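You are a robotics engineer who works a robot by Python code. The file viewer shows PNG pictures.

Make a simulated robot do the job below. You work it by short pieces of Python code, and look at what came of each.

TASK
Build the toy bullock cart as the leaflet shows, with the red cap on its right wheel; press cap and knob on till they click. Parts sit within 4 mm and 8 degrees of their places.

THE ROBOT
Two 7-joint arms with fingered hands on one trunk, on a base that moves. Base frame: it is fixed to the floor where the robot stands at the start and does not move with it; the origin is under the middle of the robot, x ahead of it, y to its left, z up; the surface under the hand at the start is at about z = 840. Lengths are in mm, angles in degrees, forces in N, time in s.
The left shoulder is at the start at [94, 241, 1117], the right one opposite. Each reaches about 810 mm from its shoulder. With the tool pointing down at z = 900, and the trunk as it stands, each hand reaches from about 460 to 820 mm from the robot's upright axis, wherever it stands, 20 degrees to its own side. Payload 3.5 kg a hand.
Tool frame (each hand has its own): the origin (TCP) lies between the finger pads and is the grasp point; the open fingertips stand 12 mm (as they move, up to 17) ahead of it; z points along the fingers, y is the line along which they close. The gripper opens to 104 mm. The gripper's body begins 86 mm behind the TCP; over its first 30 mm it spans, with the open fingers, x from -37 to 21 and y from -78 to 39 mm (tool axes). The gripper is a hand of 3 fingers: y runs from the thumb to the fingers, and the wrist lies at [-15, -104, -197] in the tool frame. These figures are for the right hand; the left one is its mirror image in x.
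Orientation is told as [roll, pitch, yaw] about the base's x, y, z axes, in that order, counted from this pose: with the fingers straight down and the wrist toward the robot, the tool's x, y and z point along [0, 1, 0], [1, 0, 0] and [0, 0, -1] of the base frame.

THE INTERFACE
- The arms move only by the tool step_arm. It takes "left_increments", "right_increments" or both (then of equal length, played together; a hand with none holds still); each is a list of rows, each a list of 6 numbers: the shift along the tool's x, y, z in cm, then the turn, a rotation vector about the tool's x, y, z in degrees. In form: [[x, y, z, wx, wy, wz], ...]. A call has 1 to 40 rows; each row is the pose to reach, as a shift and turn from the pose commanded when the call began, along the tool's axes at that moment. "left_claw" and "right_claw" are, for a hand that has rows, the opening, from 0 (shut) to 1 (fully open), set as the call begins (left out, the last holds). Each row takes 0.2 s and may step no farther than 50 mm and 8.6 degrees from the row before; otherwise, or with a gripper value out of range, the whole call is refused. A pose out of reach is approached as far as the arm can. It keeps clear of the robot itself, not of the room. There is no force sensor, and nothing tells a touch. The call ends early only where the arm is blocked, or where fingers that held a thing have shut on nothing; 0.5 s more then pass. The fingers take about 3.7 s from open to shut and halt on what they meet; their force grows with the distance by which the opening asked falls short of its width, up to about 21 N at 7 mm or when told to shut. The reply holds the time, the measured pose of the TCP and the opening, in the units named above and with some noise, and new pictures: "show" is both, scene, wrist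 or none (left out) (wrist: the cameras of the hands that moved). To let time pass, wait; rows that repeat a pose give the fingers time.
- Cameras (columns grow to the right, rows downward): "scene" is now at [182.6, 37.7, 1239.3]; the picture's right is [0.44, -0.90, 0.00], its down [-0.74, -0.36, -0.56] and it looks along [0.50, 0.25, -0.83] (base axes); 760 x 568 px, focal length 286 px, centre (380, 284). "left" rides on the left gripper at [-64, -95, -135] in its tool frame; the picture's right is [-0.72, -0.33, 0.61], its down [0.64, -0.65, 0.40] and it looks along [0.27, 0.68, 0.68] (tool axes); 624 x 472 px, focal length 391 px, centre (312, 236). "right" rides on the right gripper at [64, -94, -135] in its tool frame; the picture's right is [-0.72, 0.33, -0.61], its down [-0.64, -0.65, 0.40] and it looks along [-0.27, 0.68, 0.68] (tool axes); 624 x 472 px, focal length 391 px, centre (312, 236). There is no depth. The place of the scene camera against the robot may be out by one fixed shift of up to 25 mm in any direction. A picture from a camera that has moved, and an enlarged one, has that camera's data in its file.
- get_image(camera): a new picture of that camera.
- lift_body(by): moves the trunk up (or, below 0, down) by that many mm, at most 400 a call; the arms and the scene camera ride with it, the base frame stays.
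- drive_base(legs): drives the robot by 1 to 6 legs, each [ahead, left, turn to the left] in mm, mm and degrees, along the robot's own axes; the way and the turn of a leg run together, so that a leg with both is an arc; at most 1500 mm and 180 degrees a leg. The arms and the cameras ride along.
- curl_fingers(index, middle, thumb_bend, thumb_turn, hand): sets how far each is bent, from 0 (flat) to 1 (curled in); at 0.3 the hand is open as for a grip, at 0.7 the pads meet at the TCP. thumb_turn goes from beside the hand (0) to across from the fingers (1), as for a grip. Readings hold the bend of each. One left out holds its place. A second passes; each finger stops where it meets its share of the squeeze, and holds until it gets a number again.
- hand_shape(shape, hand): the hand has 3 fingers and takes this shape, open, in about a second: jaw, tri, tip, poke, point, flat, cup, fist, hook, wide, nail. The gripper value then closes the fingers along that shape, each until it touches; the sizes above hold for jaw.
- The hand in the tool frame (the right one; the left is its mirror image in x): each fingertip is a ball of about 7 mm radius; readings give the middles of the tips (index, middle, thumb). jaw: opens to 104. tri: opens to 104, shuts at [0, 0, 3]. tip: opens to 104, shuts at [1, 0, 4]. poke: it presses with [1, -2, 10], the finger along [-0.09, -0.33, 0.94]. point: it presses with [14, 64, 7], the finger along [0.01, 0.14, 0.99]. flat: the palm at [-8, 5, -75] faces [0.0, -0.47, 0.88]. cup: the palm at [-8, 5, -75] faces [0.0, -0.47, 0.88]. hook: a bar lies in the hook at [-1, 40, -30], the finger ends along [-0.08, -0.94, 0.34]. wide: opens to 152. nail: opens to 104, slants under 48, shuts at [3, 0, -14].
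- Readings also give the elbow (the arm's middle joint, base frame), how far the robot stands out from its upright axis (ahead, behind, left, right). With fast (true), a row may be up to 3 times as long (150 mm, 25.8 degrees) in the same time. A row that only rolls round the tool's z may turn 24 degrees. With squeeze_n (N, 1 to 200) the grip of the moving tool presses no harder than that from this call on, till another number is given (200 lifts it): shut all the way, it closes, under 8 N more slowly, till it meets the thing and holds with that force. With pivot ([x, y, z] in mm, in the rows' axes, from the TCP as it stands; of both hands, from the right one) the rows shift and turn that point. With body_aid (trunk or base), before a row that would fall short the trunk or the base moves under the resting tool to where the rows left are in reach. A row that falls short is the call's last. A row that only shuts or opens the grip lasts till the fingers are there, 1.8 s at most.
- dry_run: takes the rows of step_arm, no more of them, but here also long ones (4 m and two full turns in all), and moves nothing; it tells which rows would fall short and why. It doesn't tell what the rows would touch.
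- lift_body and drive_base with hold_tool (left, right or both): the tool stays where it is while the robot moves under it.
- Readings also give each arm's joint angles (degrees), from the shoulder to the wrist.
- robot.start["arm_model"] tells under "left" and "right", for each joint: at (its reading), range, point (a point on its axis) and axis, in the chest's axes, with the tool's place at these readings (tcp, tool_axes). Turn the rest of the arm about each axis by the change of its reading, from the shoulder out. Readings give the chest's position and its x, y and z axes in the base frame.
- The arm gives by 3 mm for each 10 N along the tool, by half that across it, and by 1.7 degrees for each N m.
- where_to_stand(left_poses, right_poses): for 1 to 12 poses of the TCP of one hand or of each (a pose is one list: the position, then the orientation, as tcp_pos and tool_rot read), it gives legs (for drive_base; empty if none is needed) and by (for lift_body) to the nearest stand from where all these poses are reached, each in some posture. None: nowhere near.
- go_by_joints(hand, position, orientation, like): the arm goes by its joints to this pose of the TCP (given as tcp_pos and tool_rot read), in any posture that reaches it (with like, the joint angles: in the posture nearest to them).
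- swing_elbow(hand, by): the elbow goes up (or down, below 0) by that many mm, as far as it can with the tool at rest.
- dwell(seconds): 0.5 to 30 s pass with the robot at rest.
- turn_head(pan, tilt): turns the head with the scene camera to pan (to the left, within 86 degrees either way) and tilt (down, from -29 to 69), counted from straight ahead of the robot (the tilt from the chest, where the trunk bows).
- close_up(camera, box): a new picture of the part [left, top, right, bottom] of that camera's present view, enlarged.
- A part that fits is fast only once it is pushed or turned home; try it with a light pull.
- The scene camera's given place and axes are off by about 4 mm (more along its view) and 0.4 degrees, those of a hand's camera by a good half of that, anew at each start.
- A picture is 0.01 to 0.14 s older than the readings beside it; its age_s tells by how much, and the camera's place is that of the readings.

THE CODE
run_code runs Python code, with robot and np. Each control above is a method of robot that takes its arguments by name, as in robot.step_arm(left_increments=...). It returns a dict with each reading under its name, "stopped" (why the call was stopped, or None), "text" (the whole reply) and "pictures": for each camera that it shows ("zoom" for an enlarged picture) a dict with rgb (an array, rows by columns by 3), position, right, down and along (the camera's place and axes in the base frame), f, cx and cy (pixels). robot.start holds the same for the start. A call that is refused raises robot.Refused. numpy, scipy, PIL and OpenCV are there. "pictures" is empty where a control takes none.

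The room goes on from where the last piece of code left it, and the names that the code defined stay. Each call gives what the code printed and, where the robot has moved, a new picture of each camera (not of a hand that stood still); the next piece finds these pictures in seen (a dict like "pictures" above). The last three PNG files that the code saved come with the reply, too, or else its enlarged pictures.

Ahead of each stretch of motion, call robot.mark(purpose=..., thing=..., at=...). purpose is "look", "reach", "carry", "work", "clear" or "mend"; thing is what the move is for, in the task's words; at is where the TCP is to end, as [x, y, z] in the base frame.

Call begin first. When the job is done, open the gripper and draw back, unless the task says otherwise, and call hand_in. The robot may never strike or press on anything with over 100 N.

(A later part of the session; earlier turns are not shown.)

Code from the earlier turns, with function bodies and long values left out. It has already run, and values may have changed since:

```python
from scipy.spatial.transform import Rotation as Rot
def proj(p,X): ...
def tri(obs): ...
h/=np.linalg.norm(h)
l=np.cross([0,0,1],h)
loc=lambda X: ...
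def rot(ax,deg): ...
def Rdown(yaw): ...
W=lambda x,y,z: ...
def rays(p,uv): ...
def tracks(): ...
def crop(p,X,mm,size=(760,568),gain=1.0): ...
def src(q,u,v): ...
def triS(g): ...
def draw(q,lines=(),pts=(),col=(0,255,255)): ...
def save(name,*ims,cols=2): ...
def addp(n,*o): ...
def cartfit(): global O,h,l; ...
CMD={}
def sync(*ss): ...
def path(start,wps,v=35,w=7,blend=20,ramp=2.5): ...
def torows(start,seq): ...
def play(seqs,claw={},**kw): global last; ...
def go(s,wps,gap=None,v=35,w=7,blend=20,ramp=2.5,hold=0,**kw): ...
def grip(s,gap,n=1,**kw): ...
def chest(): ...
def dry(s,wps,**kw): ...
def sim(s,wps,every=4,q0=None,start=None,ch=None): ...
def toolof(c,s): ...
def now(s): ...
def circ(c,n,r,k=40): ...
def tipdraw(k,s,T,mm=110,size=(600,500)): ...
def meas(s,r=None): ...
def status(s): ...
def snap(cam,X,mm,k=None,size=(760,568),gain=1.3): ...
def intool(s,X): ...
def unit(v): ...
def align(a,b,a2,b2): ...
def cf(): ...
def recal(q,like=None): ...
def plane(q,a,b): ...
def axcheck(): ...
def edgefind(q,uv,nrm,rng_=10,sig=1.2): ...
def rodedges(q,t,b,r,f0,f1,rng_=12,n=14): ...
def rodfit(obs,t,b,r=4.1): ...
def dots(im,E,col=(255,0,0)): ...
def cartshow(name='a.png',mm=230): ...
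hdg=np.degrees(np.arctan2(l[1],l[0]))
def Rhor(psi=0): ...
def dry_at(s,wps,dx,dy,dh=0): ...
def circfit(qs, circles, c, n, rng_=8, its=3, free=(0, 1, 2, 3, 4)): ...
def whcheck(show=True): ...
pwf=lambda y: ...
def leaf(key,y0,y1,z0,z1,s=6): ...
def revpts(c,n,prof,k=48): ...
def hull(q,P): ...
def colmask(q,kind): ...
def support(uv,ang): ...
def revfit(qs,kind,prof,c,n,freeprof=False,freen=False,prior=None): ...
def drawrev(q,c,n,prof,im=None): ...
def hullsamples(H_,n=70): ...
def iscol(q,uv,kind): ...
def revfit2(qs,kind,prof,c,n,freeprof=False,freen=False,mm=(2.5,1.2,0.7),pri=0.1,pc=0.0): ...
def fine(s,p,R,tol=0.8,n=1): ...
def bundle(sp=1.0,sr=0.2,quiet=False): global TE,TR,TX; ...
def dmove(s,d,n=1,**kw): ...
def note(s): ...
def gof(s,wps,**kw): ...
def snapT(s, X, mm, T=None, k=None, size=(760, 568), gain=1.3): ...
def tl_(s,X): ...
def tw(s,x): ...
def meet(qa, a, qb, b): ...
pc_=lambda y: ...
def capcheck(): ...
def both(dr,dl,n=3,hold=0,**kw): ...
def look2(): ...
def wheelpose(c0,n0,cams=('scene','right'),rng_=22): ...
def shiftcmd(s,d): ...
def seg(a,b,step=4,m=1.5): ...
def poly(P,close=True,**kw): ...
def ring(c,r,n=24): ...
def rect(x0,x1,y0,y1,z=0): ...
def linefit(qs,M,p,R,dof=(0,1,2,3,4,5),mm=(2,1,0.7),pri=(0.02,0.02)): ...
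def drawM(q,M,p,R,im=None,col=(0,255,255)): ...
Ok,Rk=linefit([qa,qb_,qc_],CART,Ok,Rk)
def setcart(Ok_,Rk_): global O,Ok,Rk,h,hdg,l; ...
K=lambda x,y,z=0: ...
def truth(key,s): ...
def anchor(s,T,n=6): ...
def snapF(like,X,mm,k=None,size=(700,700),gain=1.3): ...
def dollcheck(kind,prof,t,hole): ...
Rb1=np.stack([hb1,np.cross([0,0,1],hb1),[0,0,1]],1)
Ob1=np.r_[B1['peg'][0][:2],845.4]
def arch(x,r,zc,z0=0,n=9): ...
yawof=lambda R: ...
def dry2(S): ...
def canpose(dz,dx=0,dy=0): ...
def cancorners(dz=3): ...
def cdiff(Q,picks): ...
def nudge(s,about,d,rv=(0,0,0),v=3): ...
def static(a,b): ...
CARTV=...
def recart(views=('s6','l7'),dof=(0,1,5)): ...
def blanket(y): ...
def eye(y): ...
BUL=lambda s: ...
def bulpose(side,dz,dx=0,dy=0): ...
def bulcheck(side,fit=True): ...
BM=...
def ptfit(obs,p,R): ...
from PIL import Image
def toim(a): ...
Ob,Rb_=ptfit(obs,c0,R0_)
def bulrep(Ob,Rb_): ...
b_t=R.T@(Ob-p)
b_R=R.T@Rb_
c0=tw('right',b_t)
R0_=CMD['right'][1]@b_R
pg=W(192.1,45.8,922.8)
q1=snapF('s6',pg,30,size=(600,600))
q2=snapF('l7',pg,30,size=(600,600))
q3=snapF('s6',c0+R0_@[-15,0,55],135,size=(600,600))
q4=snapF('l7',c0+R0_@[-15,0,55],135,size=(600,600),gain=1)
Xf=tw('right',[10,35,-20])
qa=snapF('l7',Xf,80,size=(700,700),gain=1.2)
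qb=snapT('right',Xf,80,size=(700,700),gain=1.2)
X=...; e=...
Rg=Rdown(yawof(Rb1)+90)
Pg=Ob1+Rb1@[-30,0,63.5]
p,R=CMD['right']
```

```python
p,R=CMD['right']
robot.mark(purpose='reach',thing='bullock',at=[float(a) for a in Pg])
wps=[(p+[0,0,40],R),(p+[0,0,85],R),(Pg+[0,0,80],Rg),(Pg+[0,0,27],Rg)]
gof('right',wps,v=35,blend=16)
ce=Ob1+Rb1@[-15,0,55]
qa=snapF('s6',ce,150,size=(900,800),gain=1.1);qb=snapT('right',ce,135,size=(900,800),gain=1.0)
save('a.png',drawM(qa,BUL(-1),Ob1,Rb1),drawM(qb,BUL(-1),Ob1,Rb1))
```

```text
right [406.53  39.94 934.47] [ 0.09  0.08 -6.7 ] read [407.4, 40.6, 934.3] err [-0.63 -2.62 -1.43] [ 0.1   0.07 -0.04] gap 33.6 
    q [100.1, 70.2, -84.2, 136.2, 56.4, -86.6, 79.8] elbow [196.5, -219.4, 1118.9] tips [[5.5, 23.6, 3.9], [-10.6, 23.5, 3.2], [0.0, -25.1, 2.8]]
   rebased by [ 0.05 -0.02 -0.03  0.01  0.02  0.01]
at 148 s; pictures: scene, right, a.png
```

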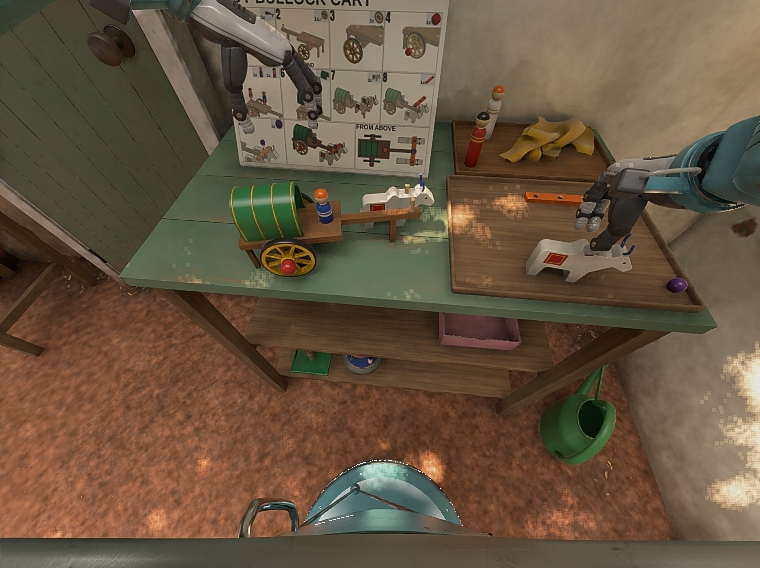

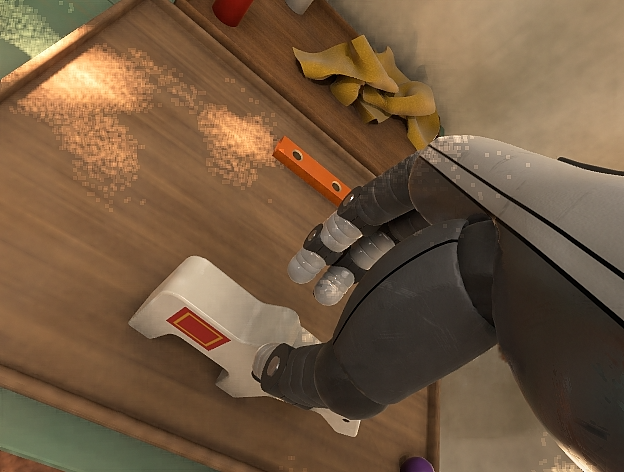

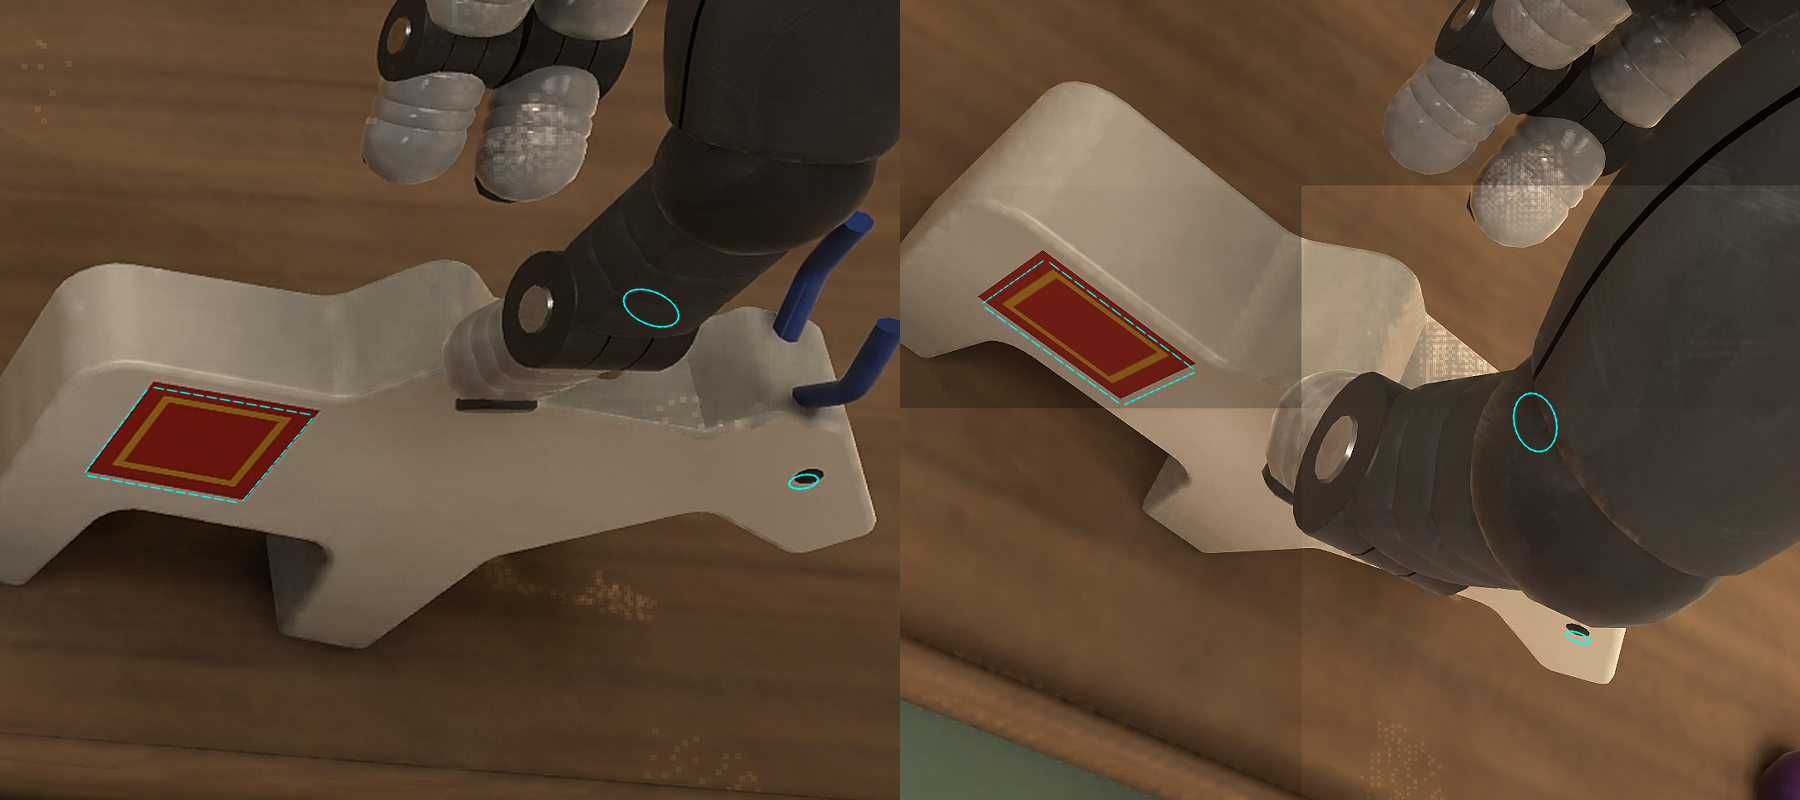

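```python
obs=[(qa,BM['TR'],(154,381),.3),(qa,BM['TF'],(319,410),.3),(qa,BM['BF'],(242,499),.3),(qa,BM['BR'],(85,472),.3),(qa,BM['eye'],(809,476),.3),
(qb,BM['TR'],(143,250),1),(qb,BM['TF'],(295,363),1),(qb,BM['BF'],(220,399),1),(qb,BM['BR'],(78,297),1),(qb,BM['eye'],(678,629),1)]
Oa,Ra_=ptfit(obs,Ob1,Rb1);print(Oa+Ra_@[-30,0,63.5],Pg,yawof(Ra_))
print('b2 in hand',b_t+b_R@[-26,0,57.5],Rot.from_matrix(b_R@np.array([[-1,0,0],[0,1,0],[0,0,-1]])).as_rotvec(degrees=True))
Rg=Rdown(yawof(Rb1)+90+0.0);Pg=Oa+Ra_@[-30,0,63.5]
```

```text
res 0.48 [0.08 1.48 1.21 0.33 0.37 0.27]
[407.51  43.68 910.26] [407.16  42.56 908.9 ] -96.39205385782671
b2 in hand [ 1.02 -0.58  3.03] [-0.74 -2.41 -0.46]
at 148 s; pictures: none, as the robot has not moved
```

```python
Pg=Pg+Rg@[0,0.6,0]
gof('right',[(Pg,Rg)],gap=37,v=12,ramp=1.5)
grip('right',0,squeeze_n=12)
ce=Ob1+Rb1@[-15,0,55]
qa=snapF('s6',ce,150,size=(900,800),gain=1.1);qb=snapT('right',ce,135,size=(900,800),gain=1.0)
save('a.png',drawM(qa,BUL(-1),Ob1,Rb1),drawM(qb,BUL(-1),Oa,Ra_))
```

```text
right [406.77  41.36 909.86] [ 0.08  0.15 -6.68] read [409.1, 42.4, 909.4] err [-1.34 -2.25 -0.4 ] [ 0.1   0.14 -0.02] gap 37.0 
    q [96.6, 69.9, -86.0, 136.0, 51.7, -84.4, 81.5] elbow [193.4, -217.5, 1105.0] tips [[6.4, 26.0, 3.8], [-11.9, 24.4, 3.7], [0.0, -27.7, 3.3]]
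   rebased by [ 0.04 -0.12 -0.12  0.    0.02  0.01]
right [406.93  41.44 909.92] [ 0.07  0.13 -6.68] read [409.3, 42.4, 909.5] err [-1.22 -2.06 -0.22] [ 0.08  0.1  -0.03] gap 21.4 
    q [96.6, 69.9, -86.0, 136.1, 51.7, -84.4, 81.5] elbow [193.4, -217.5, 1105.0] tips [[6.6, 17.2, 2.7], [-11.1, 16.3, 3.9], [0.8, -16.8, 3.2]]
at 150 s; pictures: scene, right, a.png
```

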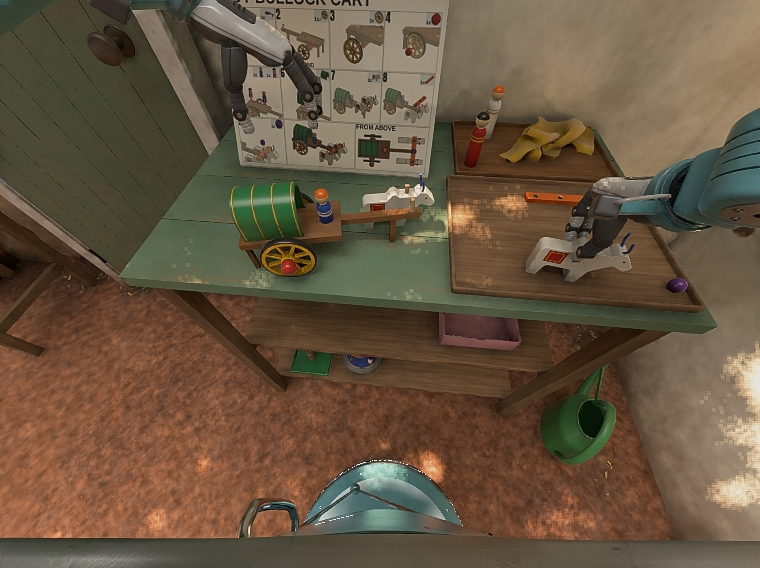

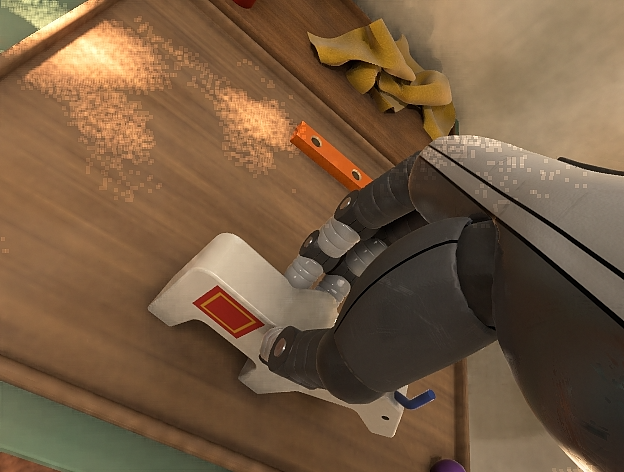

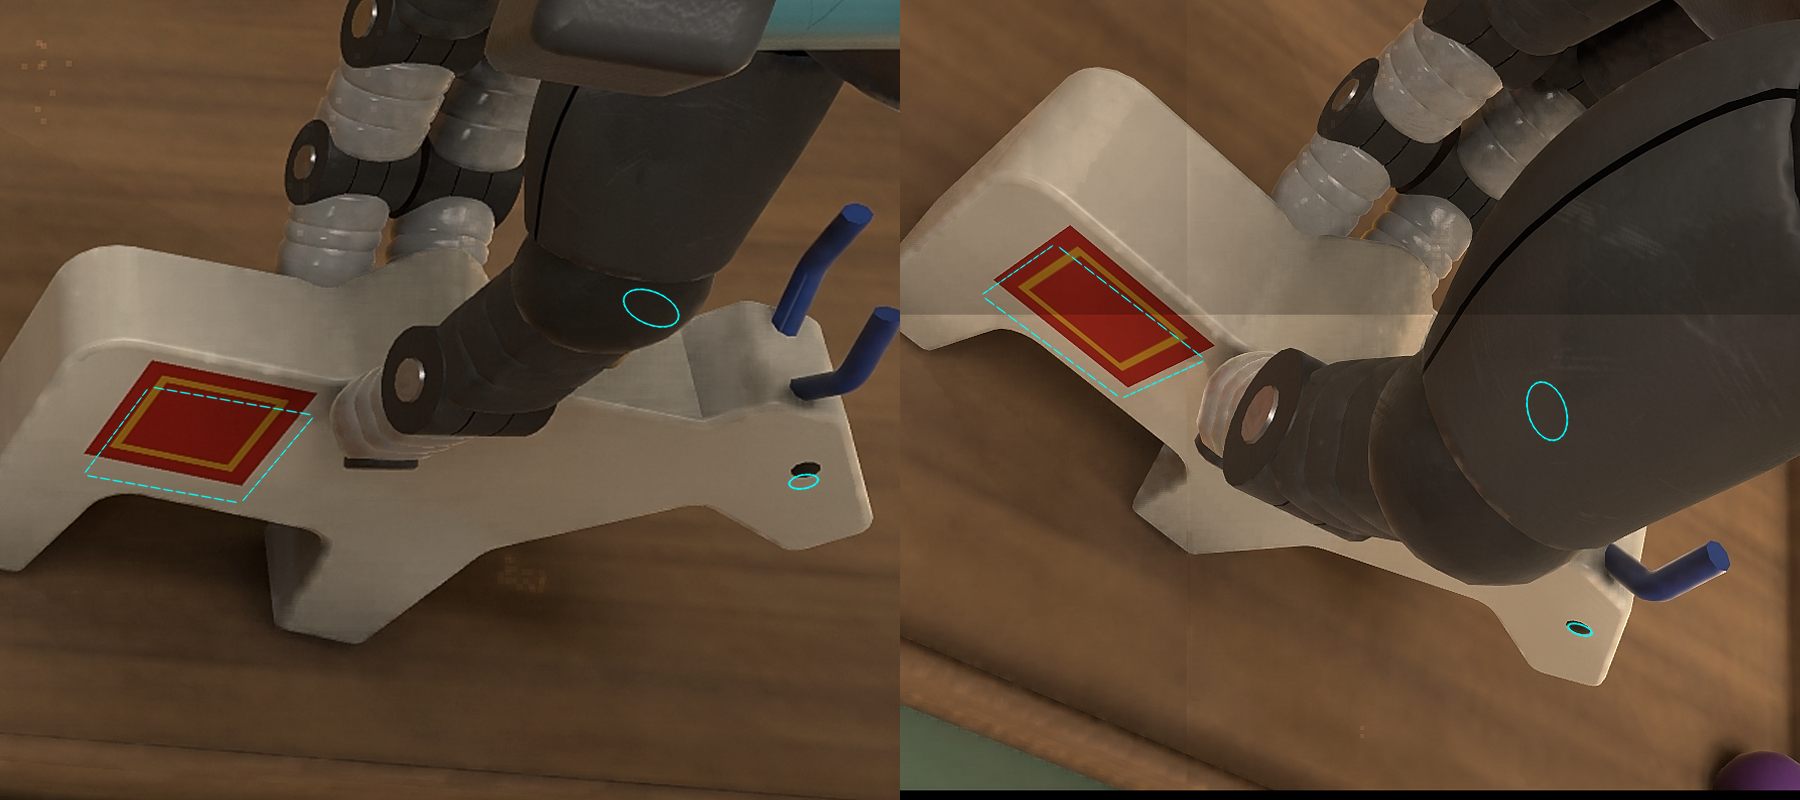

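```python
obs=[(qa,BM['TR'],(152,360),.3),(qa,BM['TF'],(317,393),.3),(qa,BM['BF'],(241,485),.3),(qa,BM['BR'],(84,453),.3),(qa,BM['eye'],(805,469),.3),(qa,BM['hR'],(886,315),.3),(qa,BM['hL'],(857,214),.3),
(qb,BM['TR'],(171,225),1),(qb,BM['TF'],(315,346),1),(qb,BM['BF'],(228,387),1),(qb,BM['BR'],(94,278),1),(qb,BM['eye'],(680,627),1),(qb,BM['hR'],(818,556),.5)]
Ob,Rb_=ptfit(obs,Oa,Ra_)
p,R=CMD['right']; b_t=R.T@(Ob-p); b_R=R.T@Rb_
T=bulpose(-1,7,0,-2);T1=bulpose(-1,36,0,-16)
robot.mark(purpose='carry',thing='bullock',at=[float(a) for a in bulpose(-1,0)[0]])
wps=[(p+[0,0,15],R),(p+[0,5,40],R),T1,T]
print(T[0],yawof(T[1]));
if dry2({'right':path(CMD['right'],wps,25,5,14)}):
    gof('right',wps,v=25,w=5,blend=14)
    qq=bulcheck(-1)
```

```text
res 0.44 [ 0.37  0.09 -0.13  0.71  0.88 -1.59]
[404.35 302.74 911.37] 105.82318625973991
15 every row is in reach
right [403.96 303.74 912.4 ] [-1.03 -1.28 15.82] read [405.2, 304.2, 912.3] err [-0.38  1.    1.03] [-0.12  0.01 -0.02] gap 20.7 
    q [98.9, 22.3, -89.0, 116.7, 49.5, -89.1, 85.1] elbow [331.6, -14.8, 1099.9] tips [[5.6, 17.2, 4.1], [-11.1, 16.3, 3.9], [-0.4, -16.4, 2.6]]
   rebased by [ 0.11  0.23  0.09 -0.01  0.03 -0.01]
at 154 s; pictures: scene, right, a.png
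```

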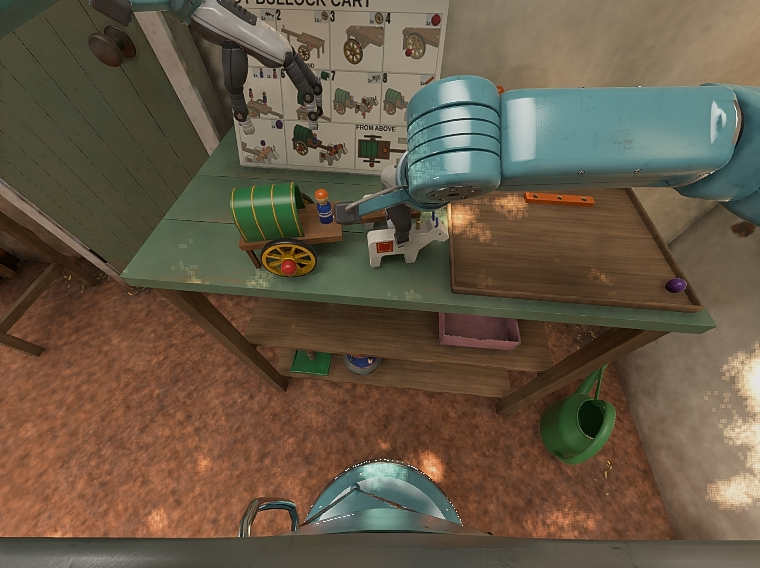

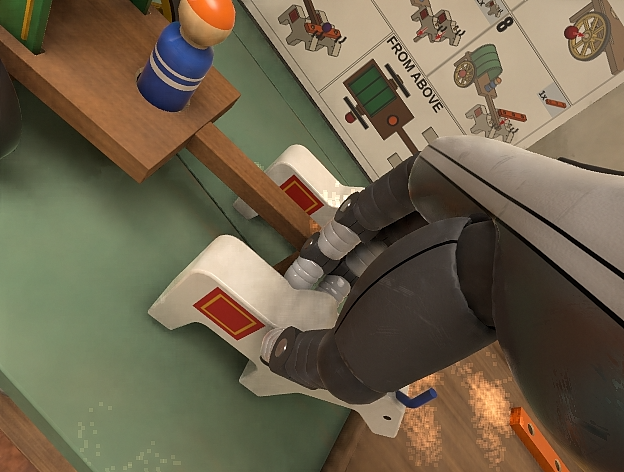

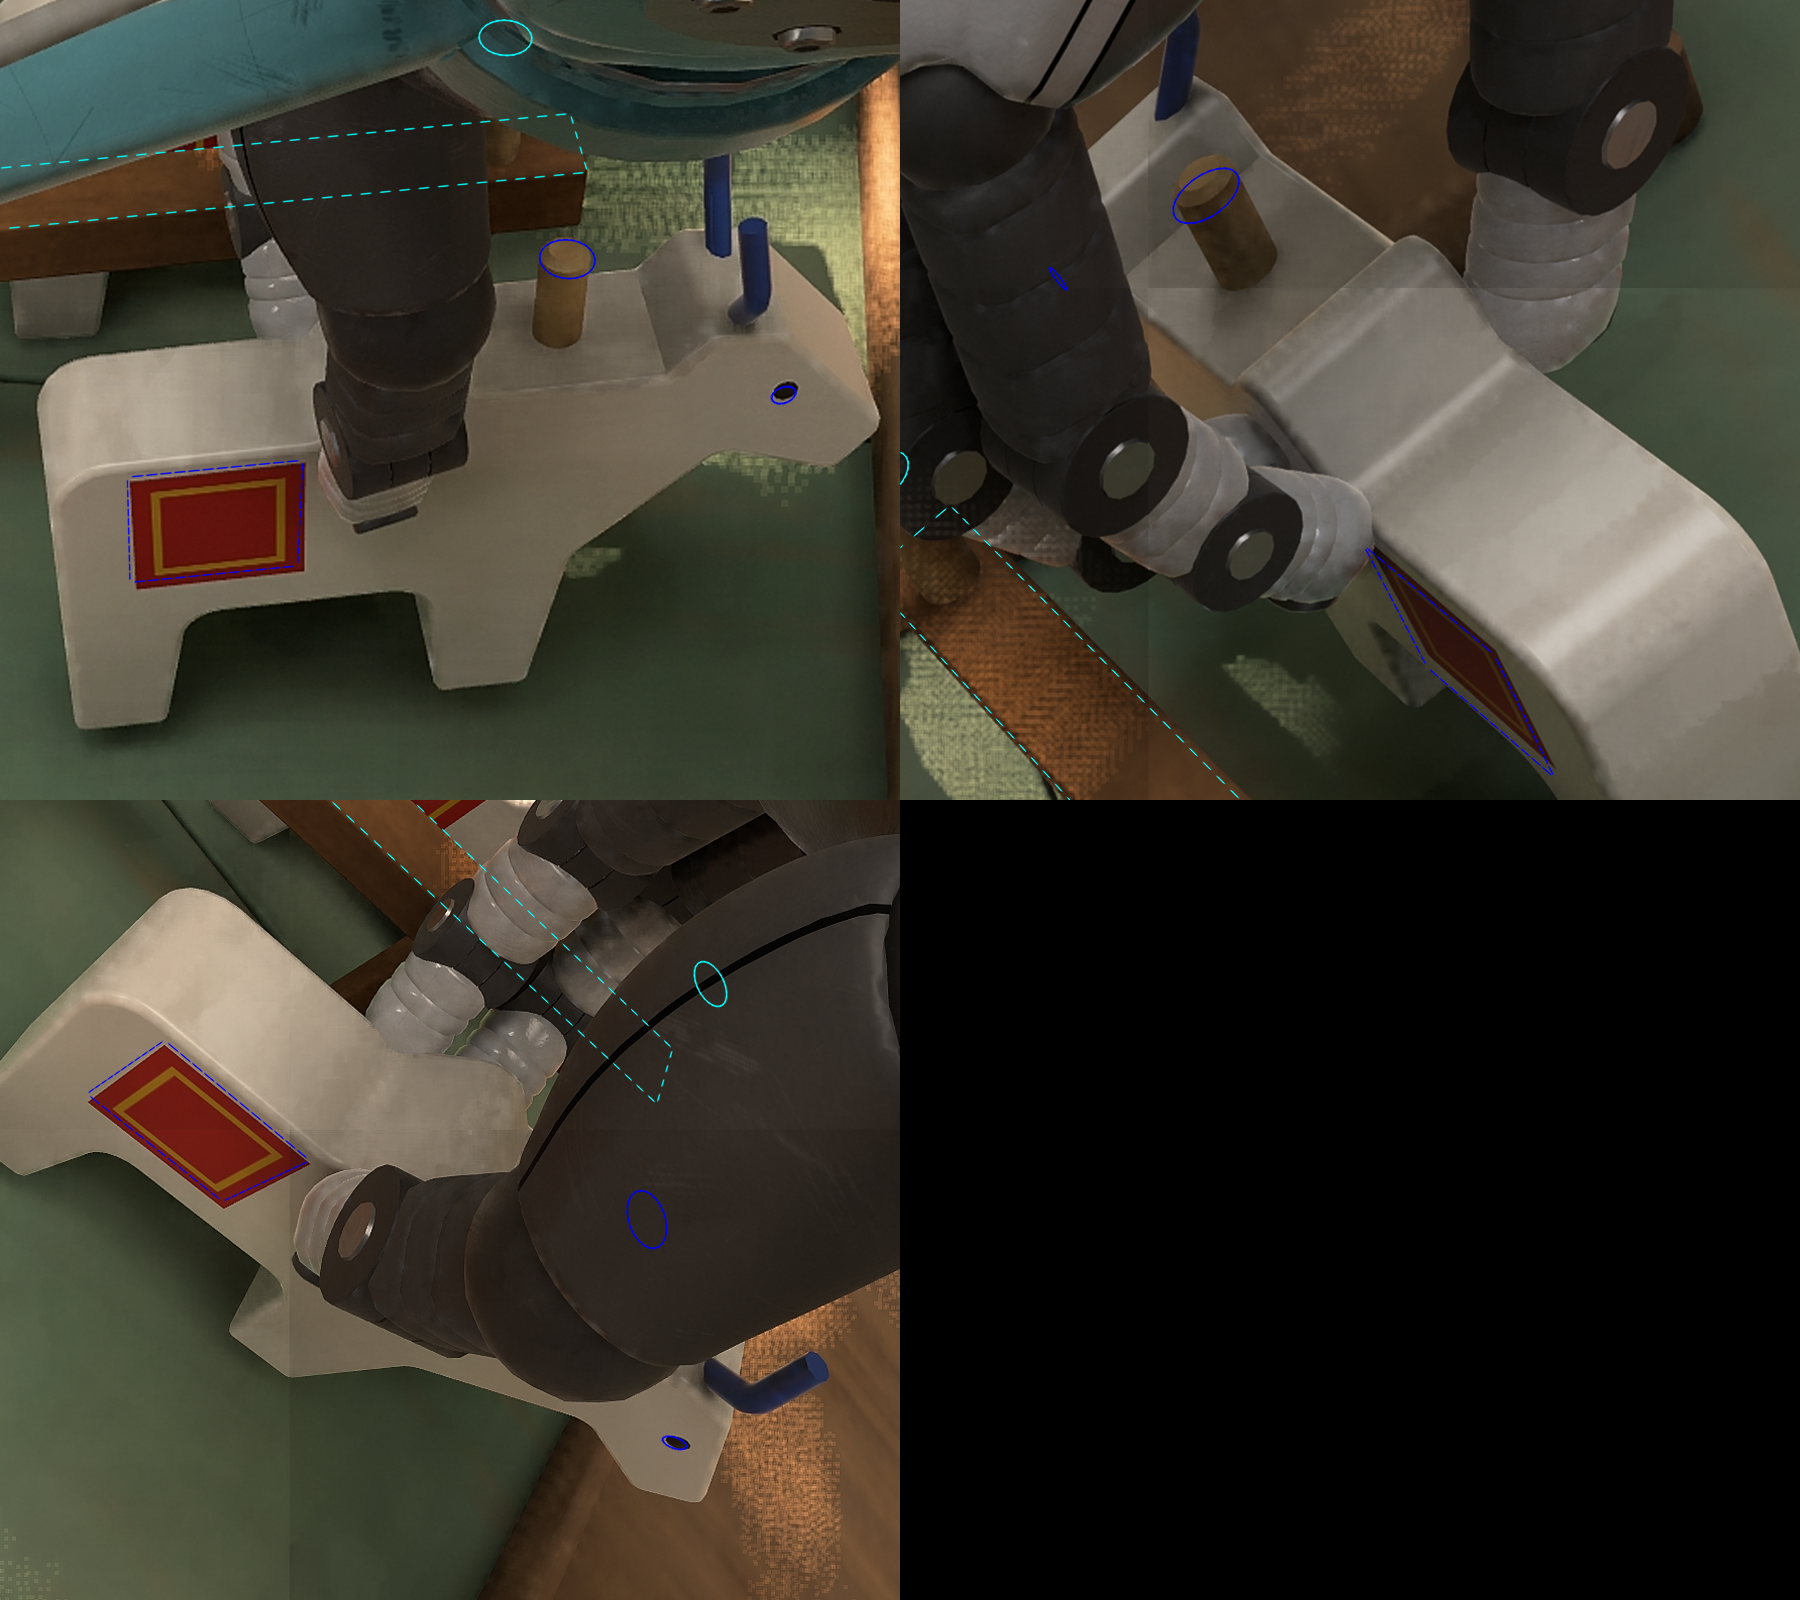

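```python
qa,ql,qb=qq
def mir(k): a=BM[k];return (a[0],-a[1],a[2])
c0=tw('right',b_t);R0_=CMD['right'][1]@b_R
obs=[(qa,BM['TR'],(130,483),1),(qa,BM['TF'],(305,463),1),(qa,BM['BF'],(304,571),1),(qa,BM['BR'],(136,590),1),(qa,BM['eye'],(785,391),1),(qa,BM['hR'],(753,226),.5),(qa,(0,0,82.8),(567,252),1.5),
(qa,(-75.4,-11.2,0),(79,728),.5),(qa,(-2.4,-11.2,0),(525,680),.5),
(ql,(0,0,82.8),(301,179),1.5),(ql,mir('TF'),(469,546),1),(ql,mir('TR'),(597,648),1),(ql,mir('BR'),(653,763),1),(ql,mir('BF'),(529,659),1)]
Ob,Rb_=ptfit(obs,c0,R0_);bulrep(Ob,Rb_)
for q,m,uv,w in obs: print((proj(q,Ob+Rb_@np.array(m))-uv).round(1))
obs2=[(qb,BM['TR'],(165,246),1),(qb,BM['TF'],(310,364),1),(qb,BM['BF'],(224,409),1),(qb,BM['BR'],(88,302),1),(qb,BM['eye'],(678,643),1),(qb,BM['hR'],(817,567),.5)]
bulrep(*ptfit(obs2,c0,R0_))
bulrep(*ptfit(obs+[(a,b,c,d*.5) for a,b,c,d in obs2],c0,R0_))
pg=Ob+Rb_@[0,0,82.8]
q1=snapF('s6',pg,30,size=(600,600));q2=snapF('l7',pg,30,size=(600,600))
save('a.png',draw(q1,[],[pg]),draw(q2,[],[pg]))
```

```text
res 1.17 [-0.71 -1.75  0.95 -1.23  0.12  0.01]
peg [191.86 -48.48 930.82] base [193.5  -49.13 849.23] feet z 847.9 849.1 att [-0.45 -1.16 -0.  ]
[ 0.4 -1.1]
[ 0.9 -0.5]
[-0.1 -2.3]
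[ 0.1 -2.4]
[ 3.3 -0.7]
[4. 0.]
[ 1.6 -1.4]
[0.6 2.6]
[-0.9 -0.4]
[2.6 1.1]
[-1.6 -6.3]
[2.6 3.5]
[5.2 8.3]
[ 0.5 -0.2]
res 0.12 [-0.32 -1.88 -0.79 -1.17  0.81 -0.08]
peg [192.41 -47.2  929.07] base [193.73 -48.79 847.5 ] feet z 846.4 847.3 att [-1.11 -0.93 -0.09]
res 1.19 [-0.59 -1.6   0.89 -1.12  0.07  0.08]
peg [191.87 -48.44 930.76] base [193.39 -48.97 849.17] feet z 847.9 849.0 att [-0.38 -1.07  0.07]
at 154 s; pictures: a.png
```

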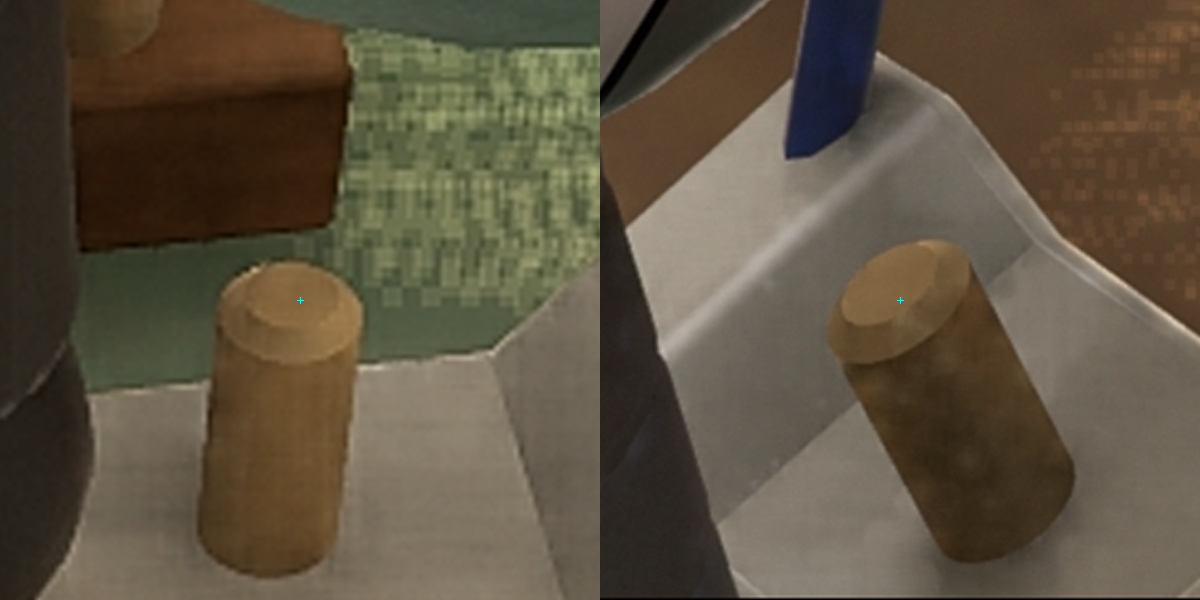

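```python
X,e=tri([(q1,292,296),(q2,289,285)]);print(loc(X),e)
Ob=Ob+0.7*(X-pg);ZT=840.6
p,R=CMD['right']; b_t=R.T@(Ob-p); b_R=R.T@Rb_
T=bulpose(-1,0,-0.5,0)
go('right',[T],v=4,w=2,ramp=1.5)
c0=tw('right',b_t);R0_=CMD['right'][1]@b_R
pg=c0+R0_@[0,0,82.8];print(loc(pg))
q1=snapF('s6',pg,30,size=(700,700));q2=snapF('l7',pg,30,size=(700,700))
q3=snapF('s6',c0+R0_@[-15,0,50],135,size=(700,700));q4=snapF('l7',c0+R0_@[-15,20,55],110,size=(700,700),gain=1.2)
save('a.png',draw(q1,[],[pg]),draw(q2,[],[pg]),drawM(q3,BUL(-1),c0,R0_,drawM(q3,CARTV,Ok,Rk)),drawM(q4,BUL(1),c0,R0_,drawM(q4,CARTV,Ok,Rk)))
```

```text
[191.58 -48.53 932.87] [0.44, 0.44]
right [406.6  303.72 903.63] [ 0.3  -2.02 15.67] read [406.2, 304.3, 904.3] err [-0.24 -0.27  0.79] [ 0.13 -0.22 -0.13] gap 20.7 
    q [97.4, 23.2, -89.5, 117.1, 47.2, -87.4, 85.8] elbow [330.0, -19.8, 1093.6] tips [[5.6, 17.2, 4.1], [-11.1, 16.3, 3.9], [-0.4, -16.4, 2.6]]
[191.68 -46.12 923.4 ]
at 155 s; pictures: scene, right, a.png
```

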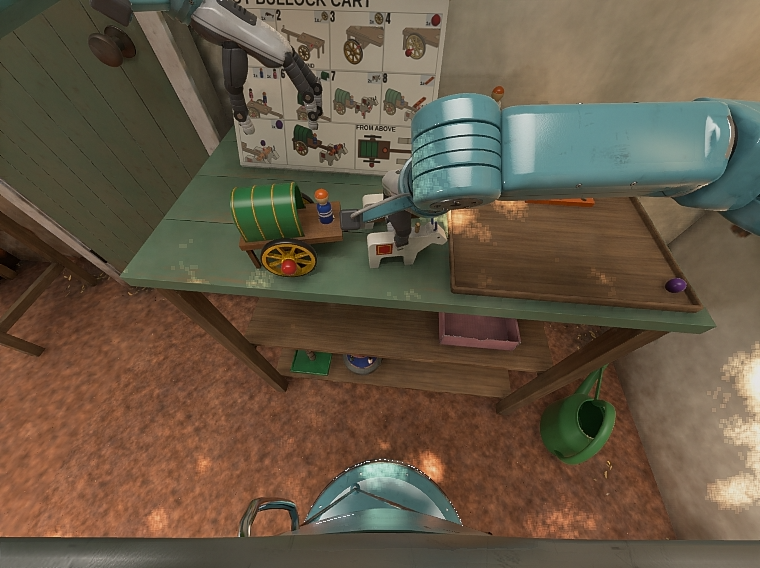

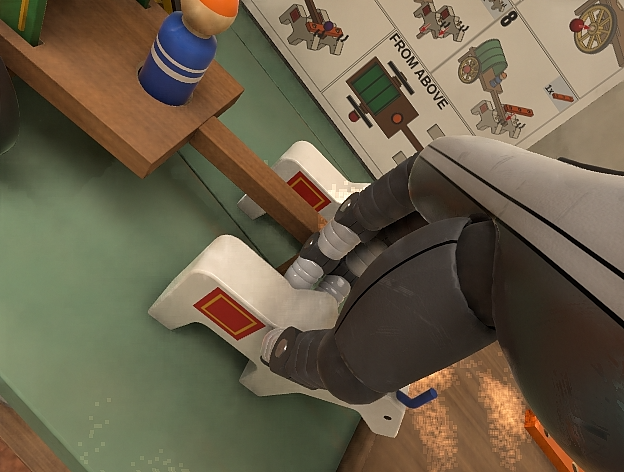

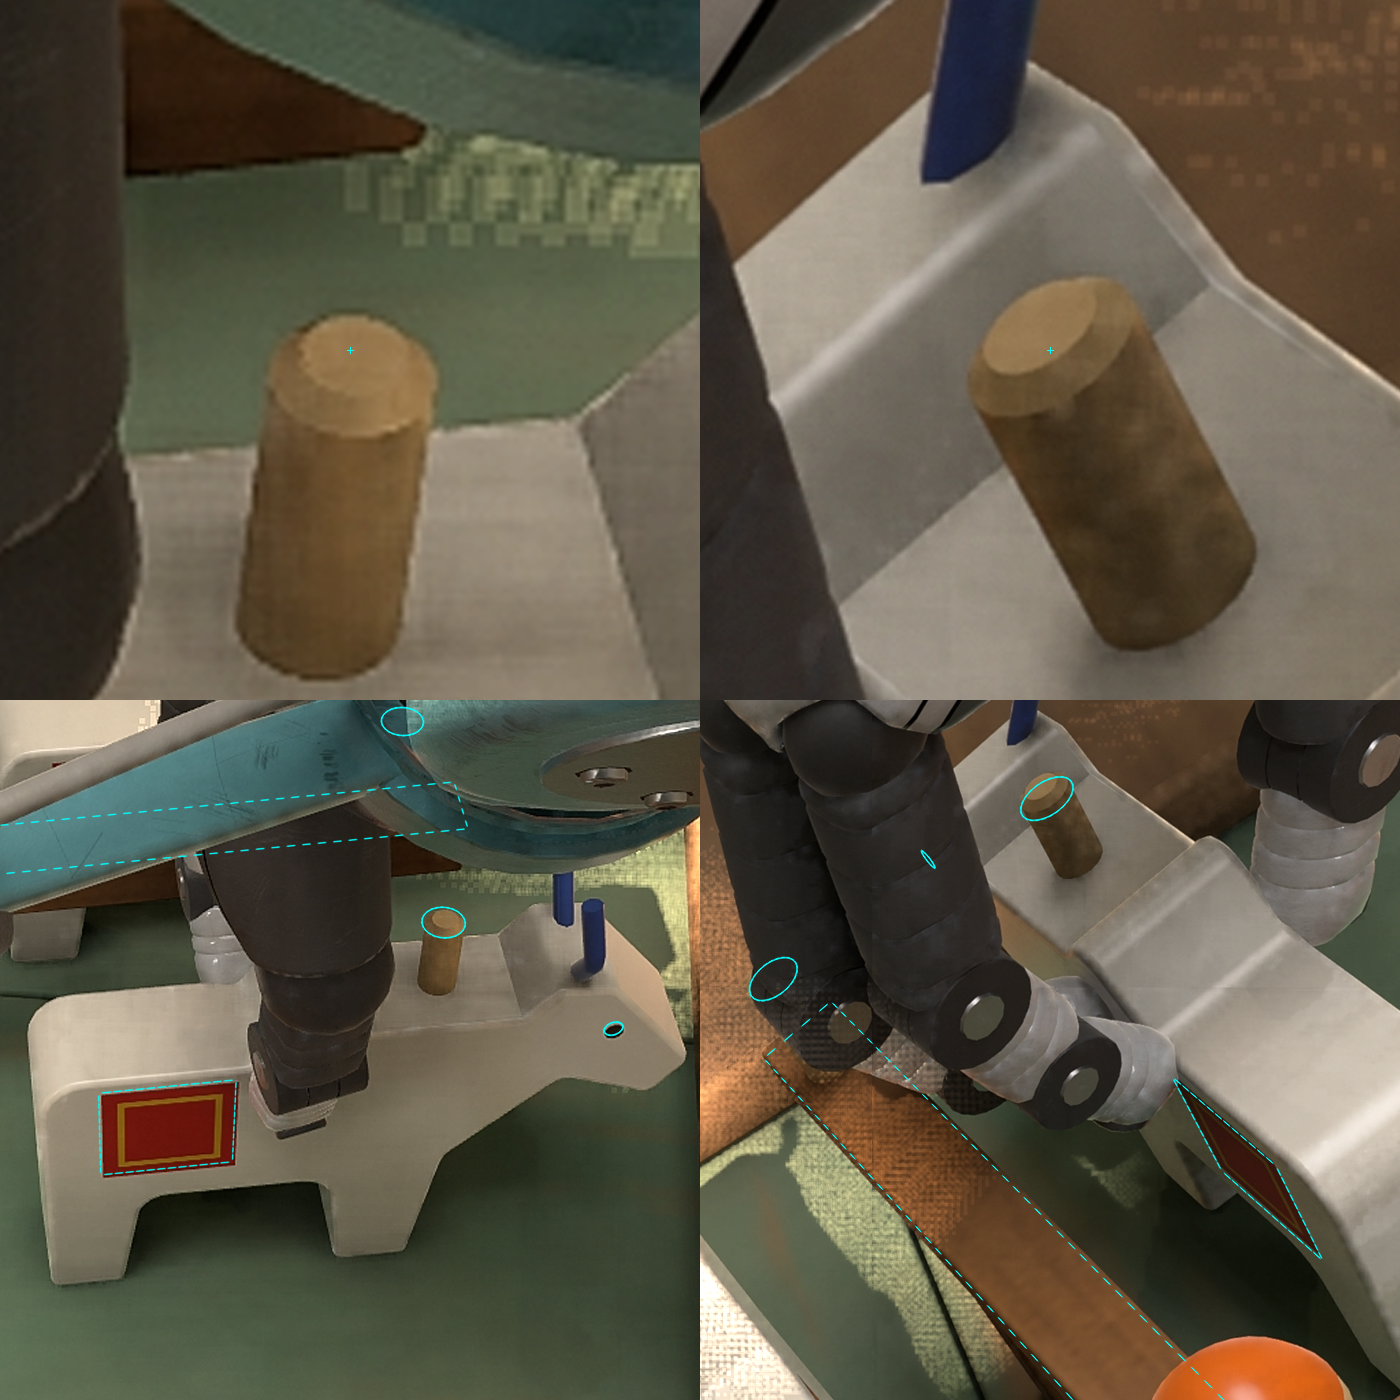

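```python
X,e=tri([(q1,355,354),(q2,339,327)]);print(loc(X),e)
robot.mark(purpose='clear',thing='bullock',at=[float(a) for a in CMD['right'][0]+[0,0,70]])
grip('right',30)
q1=snapF('s6',pg,30,size=(700,700));q2=snapF('l7',pg,30,size=(700,700))
q3=snapF('s6',c0+R0_@[-15,0,50],135,size=(700,700));q4=snapF('l7',c0+R0_@[-15,10,55],120,size=(700,700),gain=1.2)
save('a.png',draw(q1,[],[pg]),draw(q2,[],[pg]),drawM(q3,BUL(-1),c0,R0_,drawM(q3,CARTV,Ok,Rk)),drawM(q4,BUL(1),c0,R0_,drawM(q4,CARTV,Ok,Rk)))
```

```text
[192.03 -46.5  923.98] [0.43, 0.43]
right [406.67 304.82 901.8 ] [ 0.22 -1.89 15.7 ] read [406.4, 303.4, 901.6] err [-0.16  0.82 -1.05] [ 0.02 -0.11 -0.11] gap 28.5 
    q [97.3, 23.2, -89.5, 117.0, 47.1, -87.3, 85.8] elbow [330.0, -19.8, 1093.6] tips [[6.6, 21.5, 3.7], [-10.6, 21.8, 3.9], [-0.5, -20.6, 2.4]]
at 156 s; pictures: scene, right, a.png
```

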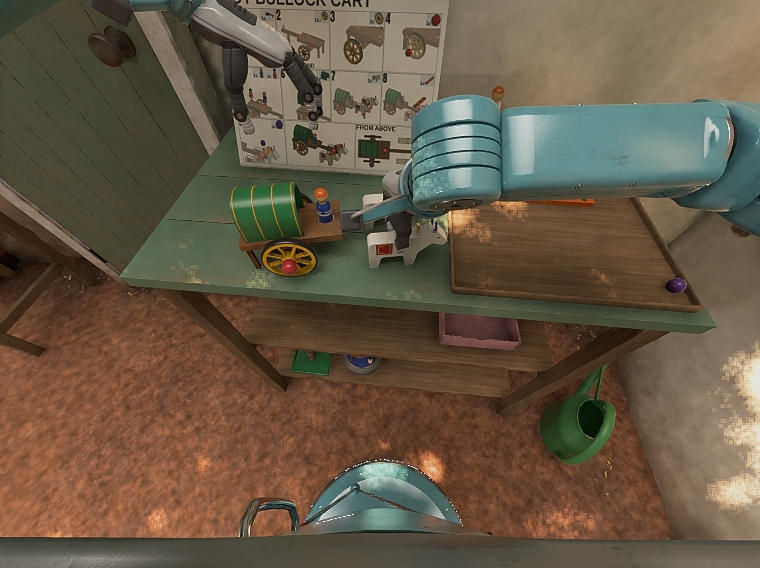

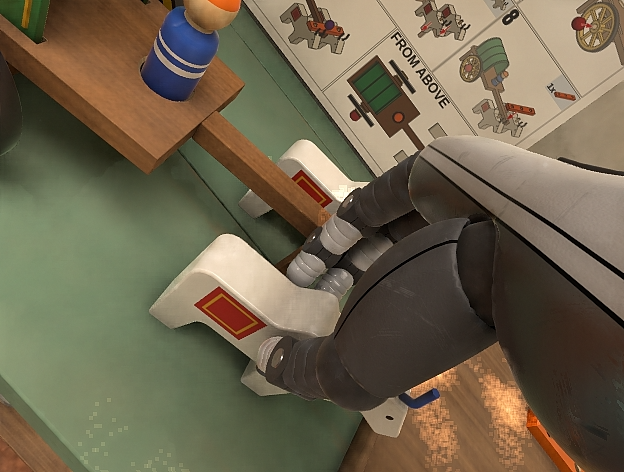

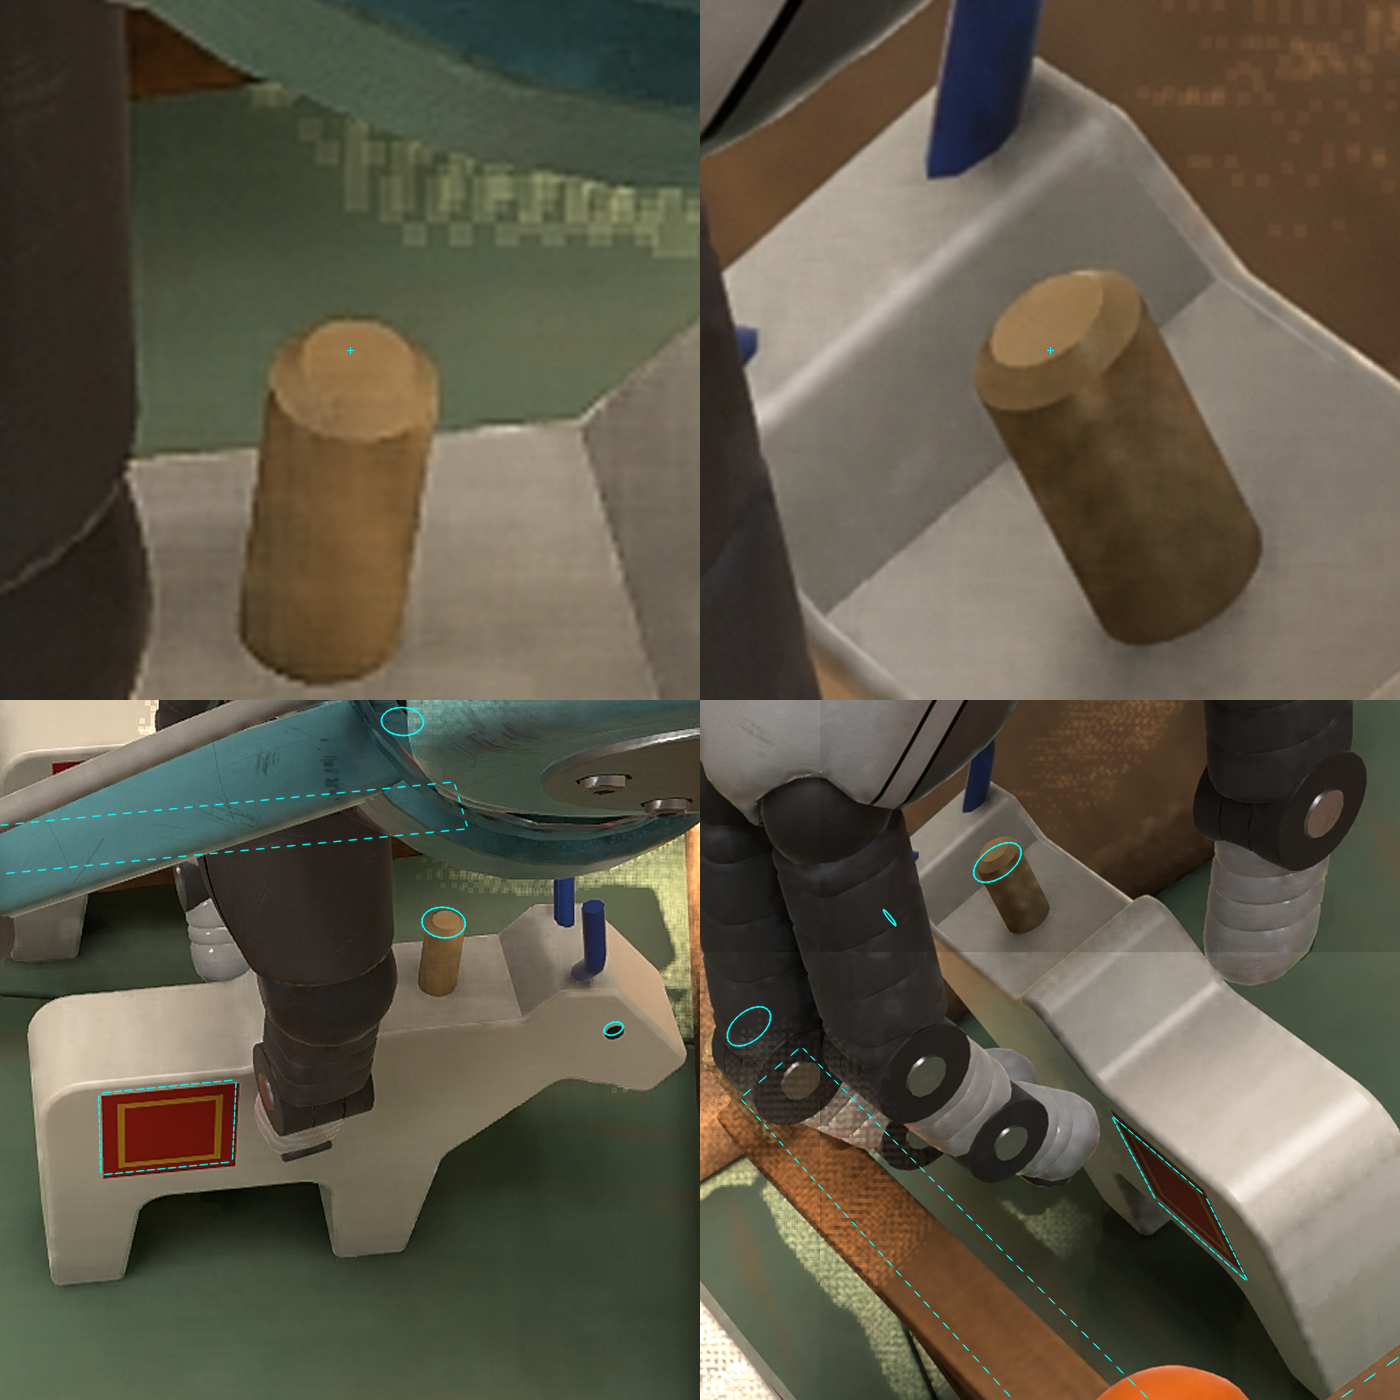

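```python
X,e=tri([(q1,357,358),(q2,347,320)]);print('peg1',loc(X),e);PEG1=X
Ok0,Rk0,hdg0,h0,l0=Ok.copy(),Rk.copy(),hdg,h.copy(),l.copy();PP0=K(192.3,0,22.4)
qa=snapF('s6',K(65,0),310,size=(1500,800));qb=snapF('l7',K(105,0),200,size=(750,800));qc=snapT('right',K(95,0),200,size=(750,800),gain=1)
G=rot([0,0,1],1.4)
ims=[drawM(q,CARTV,Ok,G@Rk) for q in (qa,qb,qc)]
Image.fromarray(np.vstack([ims[0],np.hstack(ims[1:])])).save('a.png')
```

```text
peg1 [192.   -46.87 924.05] [0.39, 0.39]
at 156 s; pictures: a.png
```

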